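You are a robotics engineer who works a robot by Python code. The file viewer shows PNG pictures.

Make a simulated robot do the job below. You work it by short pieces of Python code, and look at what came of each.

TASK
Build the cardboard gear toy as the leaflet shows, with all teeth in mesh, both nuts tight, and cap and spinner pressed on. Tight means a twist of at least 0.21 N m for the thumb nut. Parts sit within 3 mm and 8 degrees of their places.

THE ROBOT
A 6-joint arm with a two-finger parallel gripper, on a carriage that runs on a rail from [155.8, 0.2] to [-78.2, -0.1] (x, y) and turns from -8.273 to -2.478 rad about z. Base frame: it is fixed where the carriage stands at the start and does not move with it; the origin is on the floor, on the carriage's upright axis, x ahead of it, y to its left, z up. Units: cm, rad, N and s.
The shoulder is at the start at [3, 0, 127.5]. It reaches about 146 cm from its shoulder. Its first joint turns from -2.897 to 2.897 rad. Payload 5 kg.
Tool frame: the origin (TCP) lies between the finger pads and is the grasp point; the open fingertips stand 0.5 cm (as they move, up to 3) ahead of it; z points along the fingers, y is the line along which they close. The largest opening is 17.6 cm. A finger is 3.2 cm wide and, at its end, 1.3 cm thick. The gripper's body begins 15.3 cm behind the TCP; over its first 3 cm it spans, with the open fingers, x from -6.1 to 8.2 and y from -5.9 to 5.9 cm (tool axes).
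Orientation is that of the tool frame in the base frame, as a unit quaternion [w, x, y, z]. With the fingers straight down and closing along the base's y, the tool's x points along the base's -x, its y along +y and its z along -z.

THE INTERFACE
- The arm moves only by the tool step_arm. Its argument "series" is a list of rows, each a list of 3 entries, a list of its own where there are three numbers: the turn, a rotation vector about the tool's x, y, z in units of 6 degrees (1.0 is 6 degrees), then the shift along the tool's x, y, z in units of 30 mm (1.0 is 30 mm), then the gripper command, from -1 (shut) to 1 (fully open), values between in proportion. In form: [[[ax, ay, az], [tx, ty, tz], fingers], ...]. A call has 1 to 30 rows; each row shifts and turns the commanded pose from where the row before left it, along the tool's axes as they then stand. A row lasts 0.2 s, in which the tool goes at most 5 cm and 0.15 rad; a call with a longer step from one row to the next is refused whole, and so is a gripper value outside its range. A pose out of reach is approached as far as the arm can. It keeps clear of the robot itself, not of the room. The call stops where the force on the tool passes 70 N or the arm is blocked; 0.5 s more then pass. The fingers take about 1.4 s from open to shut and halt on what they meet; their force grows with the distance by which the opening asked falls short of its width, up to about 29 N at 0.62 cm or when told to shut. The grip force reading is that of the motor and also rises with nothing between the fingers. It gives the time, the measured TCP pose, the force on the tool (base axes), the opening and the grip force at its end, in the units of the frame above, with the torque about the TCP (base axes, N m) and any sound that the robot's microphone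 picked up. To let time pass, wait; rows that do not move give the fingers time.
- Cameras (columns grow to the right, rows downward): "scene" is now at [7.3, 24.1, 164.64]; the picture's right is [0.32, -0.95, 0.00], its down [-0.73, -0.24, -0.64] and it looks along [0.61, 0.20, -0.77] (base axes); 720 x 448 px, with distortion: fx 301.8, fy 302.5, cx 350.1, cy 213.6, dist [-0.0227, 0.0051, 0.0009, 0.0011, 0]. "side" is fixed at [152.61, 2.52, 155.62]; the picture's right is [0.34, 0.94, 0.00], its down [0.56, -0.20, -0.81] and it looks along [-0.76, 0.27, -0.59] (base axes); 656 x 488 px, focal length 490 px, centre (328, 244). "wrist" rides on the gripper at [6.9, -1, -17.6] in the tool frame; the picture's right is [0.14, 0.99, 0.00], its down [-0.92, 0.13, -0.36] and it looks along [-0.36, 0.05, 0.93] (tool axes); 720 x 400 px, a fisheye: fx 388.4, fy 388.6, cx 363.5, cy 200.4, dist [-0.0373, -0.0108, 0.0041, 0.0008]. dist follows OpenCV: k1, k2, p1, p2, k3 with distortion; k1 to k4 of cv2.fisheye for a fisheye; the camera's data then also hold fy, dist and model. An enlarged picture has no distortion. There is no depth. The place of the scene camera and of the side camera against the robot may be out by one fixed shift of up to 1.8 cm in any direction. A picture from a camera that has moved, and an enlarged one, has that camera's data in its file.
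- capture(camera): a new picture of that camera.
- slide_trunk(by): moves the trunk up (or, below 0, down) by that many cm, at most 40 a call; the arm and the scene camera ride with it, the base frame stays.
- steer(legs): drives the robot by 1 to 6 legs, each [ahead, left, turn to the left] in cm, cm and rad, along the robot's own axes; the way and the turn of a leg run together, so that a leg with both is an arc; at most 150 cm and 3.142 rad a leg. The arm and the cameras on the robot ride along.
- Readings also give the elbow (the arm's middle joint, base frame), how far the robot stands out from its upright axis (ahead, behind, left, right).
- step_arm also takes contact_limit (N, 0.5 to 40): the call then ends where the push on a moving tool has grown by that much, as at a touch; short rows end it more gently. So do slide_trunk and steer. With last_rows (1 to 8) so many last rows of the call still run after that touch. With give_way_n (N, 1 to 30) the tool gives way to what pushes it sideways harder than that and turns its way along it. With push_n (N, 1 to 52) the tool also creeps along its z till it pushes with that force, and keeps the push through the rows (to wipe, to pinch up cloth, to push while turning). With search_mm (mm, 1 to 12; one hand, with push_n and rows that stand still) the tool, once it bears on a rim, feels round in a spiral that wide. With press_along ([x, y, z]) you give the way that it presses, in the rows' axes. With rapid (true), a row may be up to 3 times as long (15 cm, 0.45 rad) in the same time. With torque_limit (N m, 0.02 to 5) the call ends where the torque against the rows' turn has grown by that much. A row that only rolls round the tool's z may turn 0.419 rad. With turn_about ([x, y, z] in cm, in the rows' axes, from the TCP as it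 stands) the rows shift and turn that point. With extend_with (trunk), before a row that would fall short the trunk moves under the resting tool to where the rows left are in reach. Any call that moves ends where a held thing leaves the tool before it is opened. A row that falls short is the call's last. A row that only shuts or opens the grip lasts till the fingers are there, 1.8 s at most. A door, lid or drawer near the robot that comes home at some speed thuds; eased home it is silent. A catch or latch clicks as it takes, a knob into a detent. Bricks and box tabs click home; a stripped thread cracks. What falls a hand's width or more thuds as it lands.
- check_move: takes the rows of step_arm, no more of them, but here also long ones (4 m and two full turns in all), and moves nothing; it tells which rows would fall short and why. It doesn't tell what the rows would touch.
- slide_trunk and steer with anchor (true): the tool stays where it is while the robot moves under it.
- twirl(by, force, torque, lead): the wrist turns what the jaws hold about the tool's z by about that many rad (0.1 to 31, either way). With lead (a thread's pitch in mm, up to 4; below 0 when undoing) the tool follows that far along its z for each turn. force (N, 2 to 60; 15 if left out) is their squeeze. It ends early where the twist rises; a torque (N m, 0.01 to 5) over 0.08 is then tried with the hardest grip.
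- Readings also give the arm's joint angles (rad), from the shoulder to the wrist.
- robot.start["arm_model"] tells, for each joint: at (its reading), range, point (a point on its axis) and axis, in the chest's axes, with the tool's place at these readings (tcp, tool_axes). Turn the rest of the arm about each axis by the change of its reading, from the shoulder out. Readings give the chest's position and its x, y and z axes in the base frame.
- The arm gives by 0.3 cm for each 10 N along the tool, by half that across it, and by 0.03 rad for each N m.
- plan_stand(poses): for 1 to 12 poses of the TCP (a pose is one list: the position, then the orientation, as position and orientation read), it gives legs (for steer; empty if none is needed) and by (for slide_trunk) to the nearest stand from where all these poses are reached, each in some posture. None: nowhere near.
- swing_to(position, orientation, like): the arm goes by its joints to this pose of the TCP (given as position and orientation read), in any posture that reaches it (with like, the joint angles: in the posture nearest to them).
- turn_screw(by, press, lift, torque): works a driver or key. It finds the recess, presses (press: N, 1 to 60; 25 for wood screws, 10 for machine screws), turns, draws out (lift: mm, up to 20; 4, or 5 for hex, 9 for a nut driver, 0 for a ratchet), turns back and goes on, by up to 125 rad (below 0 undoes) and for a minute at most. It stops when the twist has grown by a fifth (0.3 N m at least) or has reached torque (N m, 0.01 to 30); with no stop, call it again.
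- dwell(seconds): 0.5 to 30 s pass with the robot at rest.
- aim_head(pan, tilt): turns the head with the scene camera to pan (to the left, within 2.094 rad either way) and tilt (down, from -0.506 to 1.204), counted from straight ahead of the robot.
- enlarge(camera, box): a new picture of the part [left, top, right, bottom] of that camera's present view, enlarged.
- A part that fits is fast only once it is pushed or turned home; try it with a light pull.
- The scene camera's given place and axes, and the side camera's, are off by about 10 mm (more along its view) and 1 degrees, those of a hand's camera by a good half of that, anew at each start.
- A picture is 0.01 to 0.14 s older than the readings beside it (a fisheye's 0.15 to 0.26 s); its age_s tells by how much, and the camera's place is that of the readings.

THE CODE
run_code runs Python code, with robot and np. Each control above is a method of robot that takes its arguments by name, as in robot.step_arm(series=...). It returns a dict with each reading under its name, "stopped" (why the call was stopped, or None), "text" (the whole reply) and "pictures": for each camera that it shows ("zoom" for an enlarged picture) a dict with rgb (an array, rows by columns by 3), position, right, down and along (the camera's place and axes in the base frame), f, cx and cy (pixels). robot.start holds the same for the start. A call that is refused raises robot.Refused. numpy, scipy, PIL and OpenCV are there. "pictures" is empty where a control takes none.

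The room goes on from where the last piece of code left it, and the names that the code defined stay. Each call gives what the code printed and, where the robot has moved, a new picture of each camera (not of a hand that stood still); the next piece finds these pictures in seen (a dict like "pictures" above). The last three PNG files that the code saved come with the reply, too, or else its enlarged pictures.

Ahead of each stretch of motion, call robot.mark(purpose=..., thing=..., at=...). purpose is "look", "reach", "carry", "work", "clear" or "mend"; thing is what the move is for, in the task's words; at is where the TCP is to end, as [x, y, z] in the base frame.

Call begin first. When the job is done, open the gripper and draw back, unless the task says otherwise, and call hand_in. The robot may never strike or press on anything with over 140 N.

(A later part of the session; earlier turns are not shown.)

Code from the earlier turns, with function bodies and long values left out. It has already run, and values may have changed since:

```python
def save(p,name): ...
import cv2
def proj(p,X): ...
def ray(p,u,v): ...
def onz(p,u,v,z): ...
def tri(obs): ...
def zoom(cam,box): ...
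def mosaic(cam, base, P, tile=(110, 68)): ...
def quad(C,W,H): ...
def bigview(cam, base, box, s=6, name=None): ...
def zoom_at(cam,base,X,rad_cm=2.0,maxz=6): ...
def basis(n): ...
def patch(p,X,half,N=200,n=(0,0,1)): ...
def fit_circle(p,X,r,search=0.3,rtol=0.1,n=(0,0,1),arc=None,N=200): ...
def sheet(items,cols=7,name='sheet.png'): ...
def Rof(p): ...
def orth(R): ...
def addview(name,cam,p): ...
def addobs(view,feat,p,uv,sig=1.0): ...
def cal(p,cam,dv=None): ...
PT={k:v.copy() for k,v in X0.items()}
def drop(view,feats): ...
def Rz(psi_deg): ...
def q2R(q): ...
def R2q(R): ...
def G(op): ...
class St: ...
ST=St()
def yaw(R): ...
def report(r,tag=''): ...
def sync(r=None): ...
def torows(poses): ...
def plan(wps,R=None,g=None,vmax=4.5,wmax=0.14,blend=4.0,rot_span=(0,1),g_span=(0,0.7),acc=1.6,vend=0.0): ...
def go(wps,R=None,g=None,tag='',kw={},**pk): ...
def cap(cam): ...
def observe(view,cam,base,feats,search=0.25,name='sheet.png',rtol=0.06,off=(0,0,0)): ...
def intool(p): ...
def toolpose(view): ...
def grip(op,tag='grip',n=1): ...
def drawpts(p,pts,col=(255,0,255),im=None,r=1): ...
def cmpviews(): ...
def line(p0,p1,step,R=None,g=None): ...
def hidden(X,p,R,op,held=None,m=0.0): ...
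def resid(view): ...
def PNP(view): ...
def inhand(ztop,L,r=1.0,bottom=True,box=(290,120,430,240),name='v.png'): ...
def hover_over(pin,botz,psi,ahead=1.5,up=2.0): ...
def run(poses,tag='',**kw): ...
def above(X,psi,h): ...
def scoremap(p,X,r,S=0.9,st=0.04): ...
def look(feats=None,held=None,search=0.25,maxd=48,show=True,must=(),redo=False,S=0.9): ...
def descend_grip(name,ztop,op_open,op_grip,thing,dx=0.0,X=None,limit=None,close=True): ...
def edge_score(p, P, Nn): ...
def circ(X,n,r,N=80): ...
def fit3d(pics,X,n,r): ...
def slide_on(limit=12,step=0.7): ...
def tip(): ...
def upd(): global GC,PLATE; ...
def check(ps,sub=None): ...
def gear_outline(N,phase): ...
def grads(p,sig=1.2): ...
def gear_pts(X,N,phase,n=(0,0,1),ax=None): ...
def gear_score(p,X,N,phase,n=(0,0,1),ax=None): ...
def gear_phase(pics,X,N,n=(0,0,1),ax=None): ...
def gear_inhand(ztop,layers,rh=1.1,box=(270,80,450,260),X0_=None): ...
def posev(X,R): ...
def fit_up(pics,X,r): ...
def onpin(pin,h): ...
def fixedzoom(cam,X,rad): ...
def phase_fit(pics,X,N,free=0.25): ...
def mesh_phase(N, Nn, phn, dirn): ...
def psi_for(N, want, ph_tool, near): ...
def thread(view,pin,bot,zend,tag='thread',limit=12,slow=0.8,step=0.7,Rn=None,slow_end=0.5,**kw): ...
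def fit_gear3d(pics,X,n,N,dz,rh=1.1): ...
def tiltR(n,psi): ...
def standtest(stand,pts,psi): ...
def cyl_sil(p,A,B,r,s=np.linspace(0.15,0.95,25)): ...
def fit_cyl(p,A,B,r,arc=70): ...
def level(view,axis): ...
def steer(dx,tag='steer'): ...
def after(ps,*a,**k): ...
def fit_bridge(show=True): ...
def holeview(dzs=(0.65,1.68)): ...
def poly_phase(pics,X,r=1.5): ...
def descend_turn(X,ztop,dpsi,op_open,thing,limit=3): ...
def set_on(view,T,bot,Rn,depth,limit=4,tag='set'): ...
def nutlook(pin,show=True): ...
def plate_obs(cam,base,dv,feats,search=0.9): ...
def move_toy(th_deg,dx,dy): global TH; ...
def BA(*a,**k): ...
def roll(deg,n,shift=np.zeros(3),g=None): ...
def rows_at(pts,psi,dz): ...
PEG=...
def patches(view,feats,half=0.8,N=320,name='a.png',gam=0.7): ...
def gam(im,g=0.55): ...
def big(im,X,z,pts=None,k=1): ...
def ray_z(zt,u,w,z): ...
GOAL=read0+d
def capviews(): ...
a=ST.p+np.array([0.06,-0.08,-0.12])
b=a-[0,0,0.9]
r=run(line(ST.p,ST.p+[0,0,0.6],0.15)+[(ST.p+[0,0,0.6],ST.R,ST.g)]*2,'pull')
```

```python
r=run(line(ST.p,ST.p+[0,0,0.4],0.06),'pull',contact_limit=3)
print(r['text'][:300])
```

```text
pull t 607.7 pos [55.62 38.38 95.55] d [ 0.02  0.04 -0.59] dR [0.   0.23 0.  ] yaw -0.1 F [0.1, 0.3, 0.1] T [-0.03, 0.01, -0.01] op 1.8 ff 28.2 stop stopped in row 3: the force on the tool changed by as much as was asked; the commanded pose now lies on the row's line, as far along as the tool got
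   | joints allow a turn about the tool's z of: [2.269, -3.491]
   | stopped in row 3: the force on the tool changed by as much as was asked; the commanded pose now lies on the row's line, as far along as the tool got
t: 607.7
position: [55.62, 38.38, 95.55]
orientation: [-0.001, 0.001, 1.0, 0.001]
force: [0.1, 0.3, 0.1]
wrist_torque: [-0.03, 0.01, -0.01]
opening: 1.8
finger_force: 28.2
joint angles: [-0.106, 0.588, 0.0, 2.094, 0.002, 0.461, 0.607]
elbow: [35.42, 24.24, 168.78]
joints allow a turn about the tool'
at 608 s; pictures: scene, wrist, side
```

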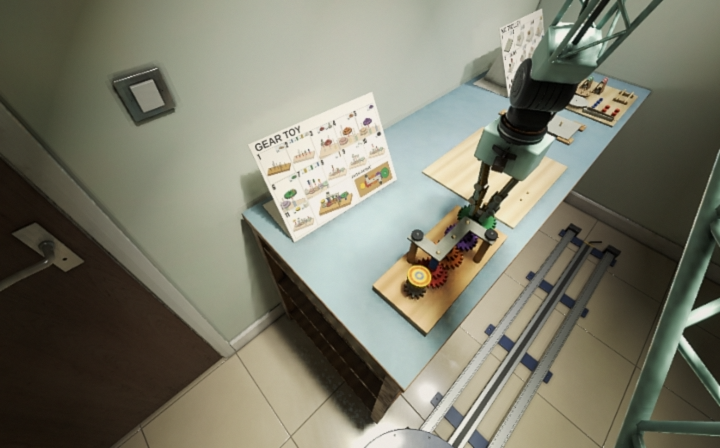

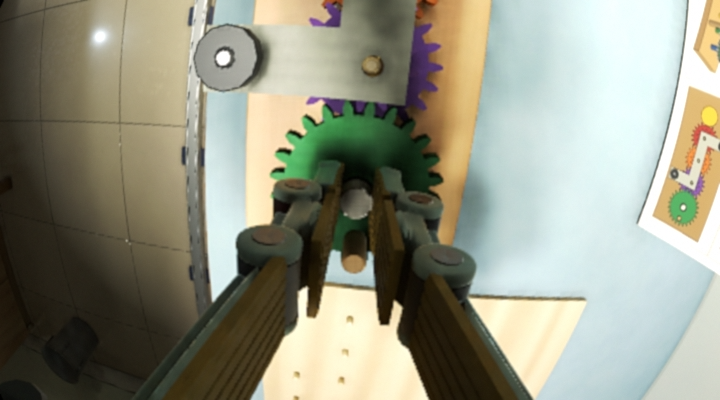

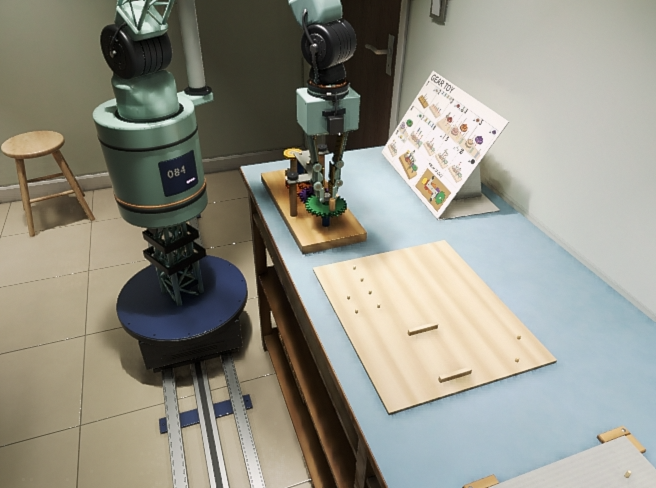

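```python
robot.mark(purpose='clear',thing='cap',at=[56,38,115])
r=grip(3.6,'open')
if not r['stopped']:
    r=run(plan([ST.p+[0,0,20]],g=G(9),g_span=(0.3,0.9),acc=1.0),'back')
C=np.array([43,38,91.])
zs=fixedzoom('side',C,14);save(gam(zs['rgb'],0.8),'a.png')
zc=fixedzoom('scene',C,17);save(gam(zc['rgb'],0.8),'b.png')
zl=zoom('scene',(245,85,405,245));save(zl['rgb'],'c.png')
```

```text
open t 608.2 pos [55.62 38.36 95.55] d [ 0.02  0.02 -0.59] dR [0.   0.23 0.  ] yaw -0.1 F [-0.9, 0.9, -0.7] T [-0.01, 0.04, -0.02] op 3.6 ff 0.2 stop None
   | mean force: [0.19, -0.14, 0.22]
   | joints allow a turn about the tool's z of: [2.269, -3.491]
back t 610.7 pos [ 55.69  38.25 115.33] d [ 0.09 -0.09 -0.81] dR [-0.11  0.34  0.23] yaw 0.1 F [0.2, 0.2, -0.7] T [0.02, -0.02, 0.01] op 9.25 ff 0.0 stop None
   | joints allow a turn about the tool's z of: [2.269, -3.491]
at 611 s; pictures: scene, wrist, side, a.png, b.png, c.png
```

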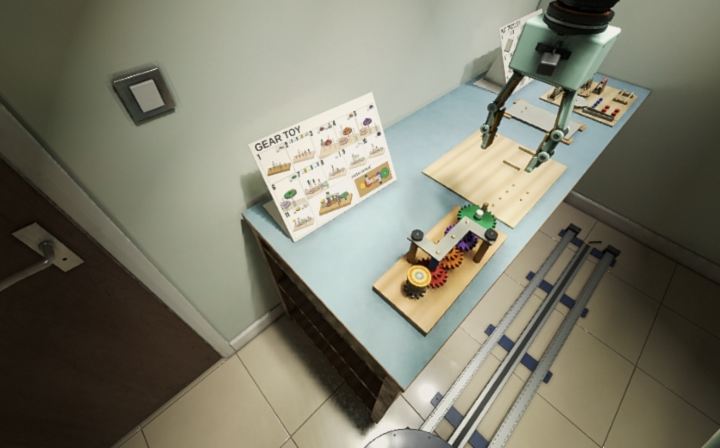

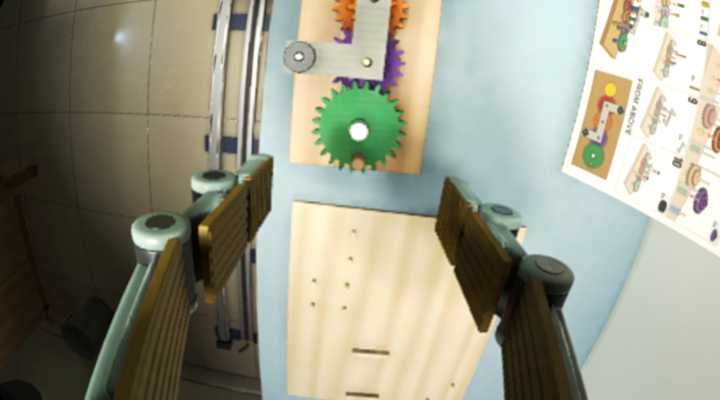

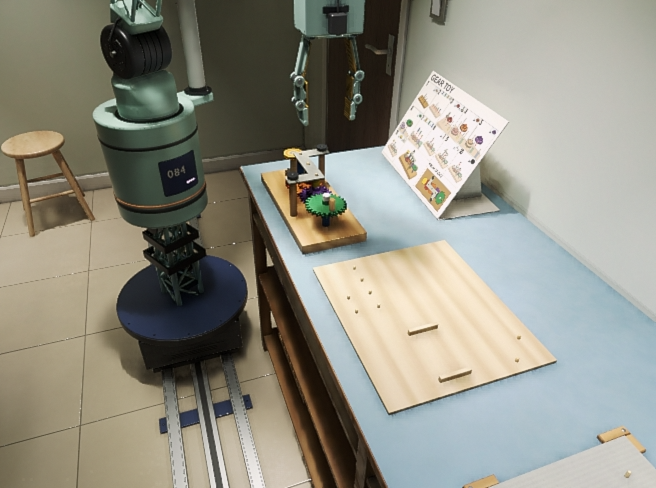

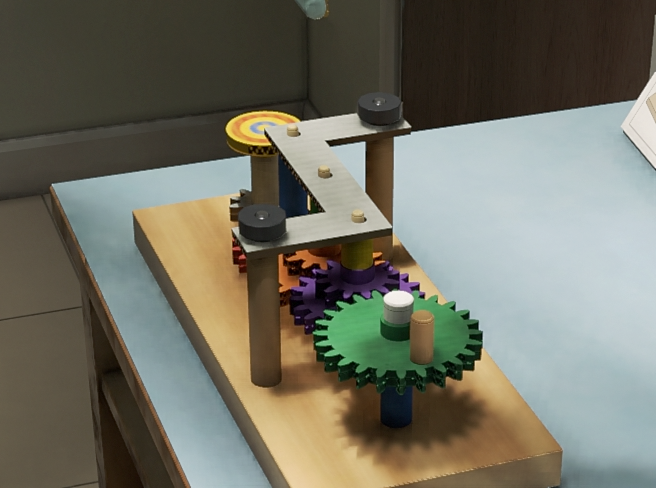

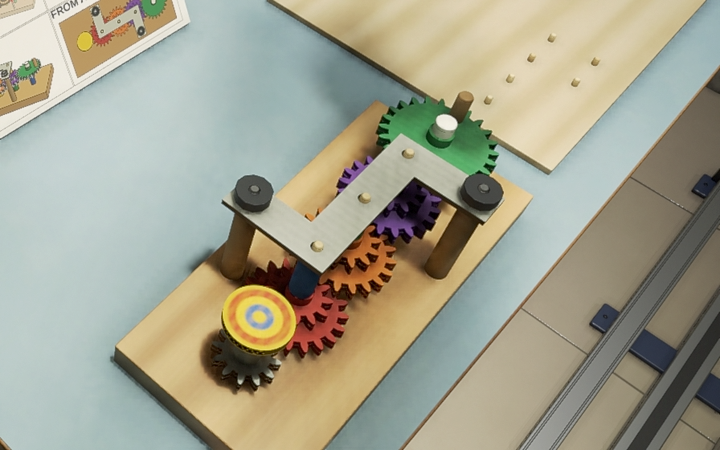

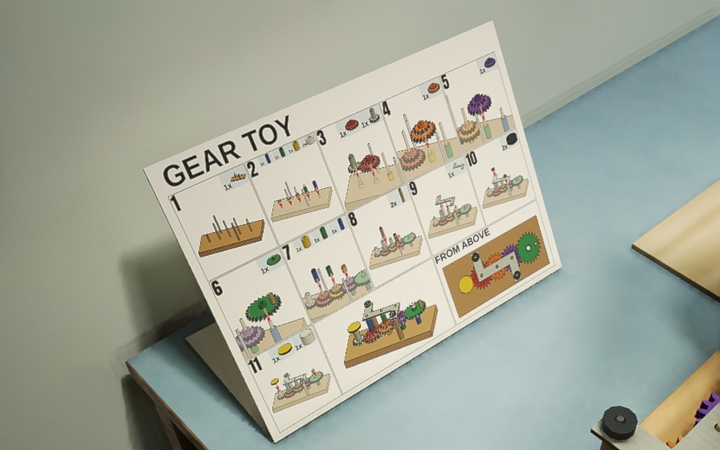

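```python
zc=fixedzoom('scene',np.array([35,37,88.5]),6);a=gam(zc['rgb'],0.7)
zc2=fixedzoom('scene',np.array([47,37,90.5]),6);b=gam(zc2['rgb'],0.7)
save(np.vstack([a,b]),'a.png')
zw=zoom('wrist',(290,20,430,180));save(gam(zw['rgb'],0.8),'b.png')
zs=fixedzoom('side',np.array([48,38,91.5]),5);save(cv2.resize(gam(zs['rgb'],0.7),None,fx=1.6,fy=1.6,interpolation=cv2.INTER_CUBIC),'c.png')
zsp=fixedzoom('scene',PEG+[0,0,0.95],4)
Xs,rr,s,vis=fit_circle(zsp,PEG+[0,0,0.95],2.7,0.5,0.05);print('spinner',Xs.round(2),round(rr,2),'peg',PEG.round(2))
zs=fixedzoom('side',PT['P5'],3);Xs,rr,s,vis=fit_circle(zs,PT['P5']+[0,0,0.6],0.88,0.3,0.05);print('cap',Xs.round(2),round(rr,2),PT['P5'].round(2))
```

```text
spinner [29.1  37.71 93.16] 2.71 peg [29.36 37.64 92.21]
cap [55.97 38.27 94.05] 0.92 [55.75 38.3  93.45]
at 611 s; pictures: a.png, b.png, c.png
```

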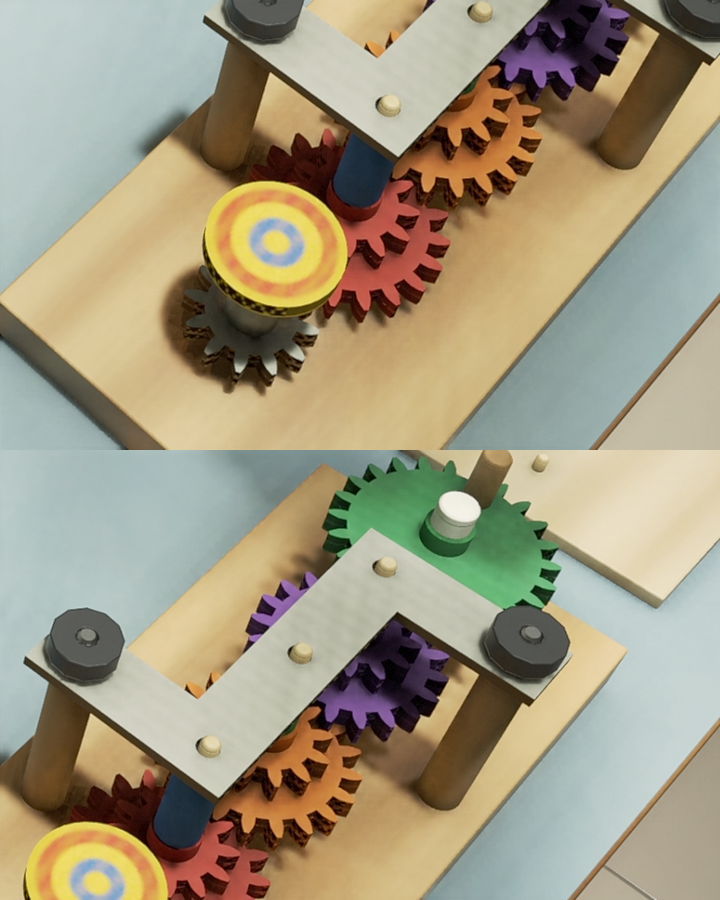

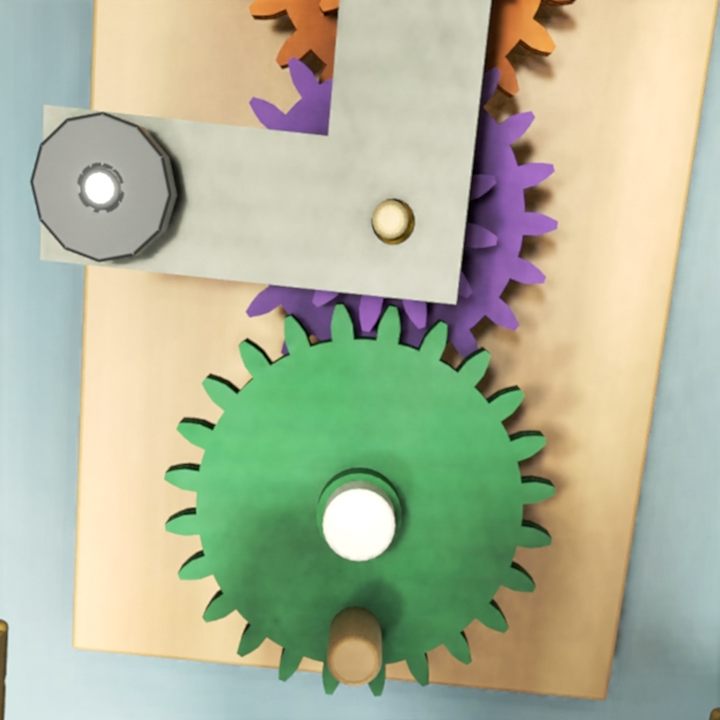

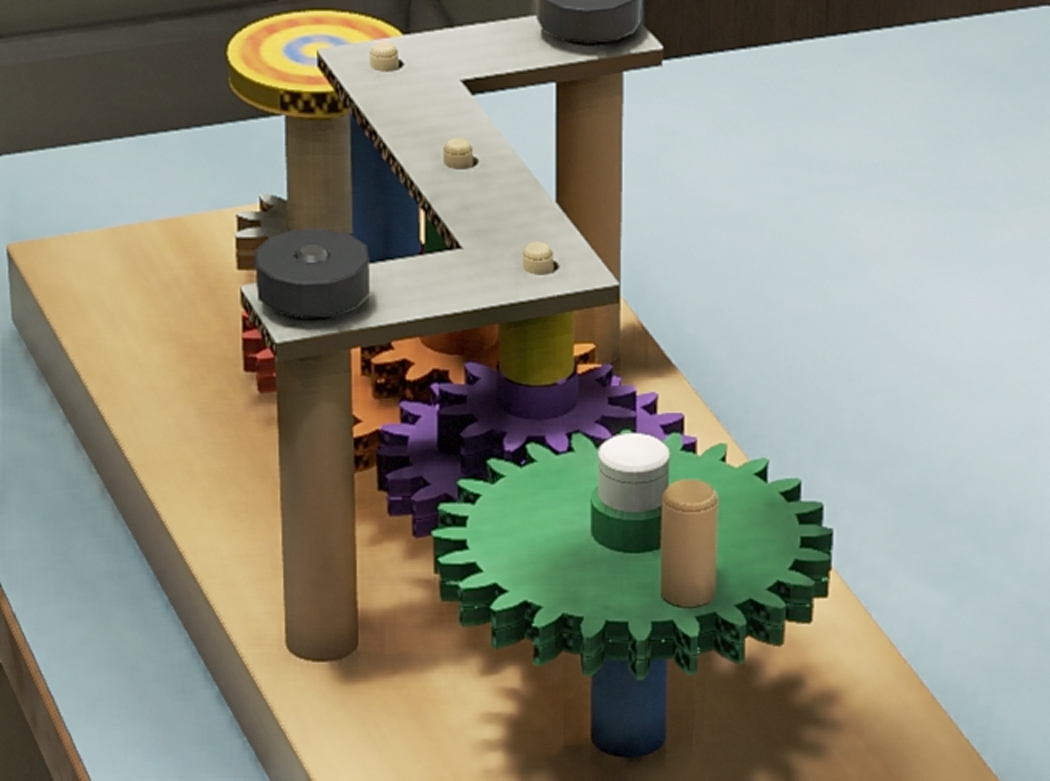

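Request:
hand_in()

```text
Handed in.
```

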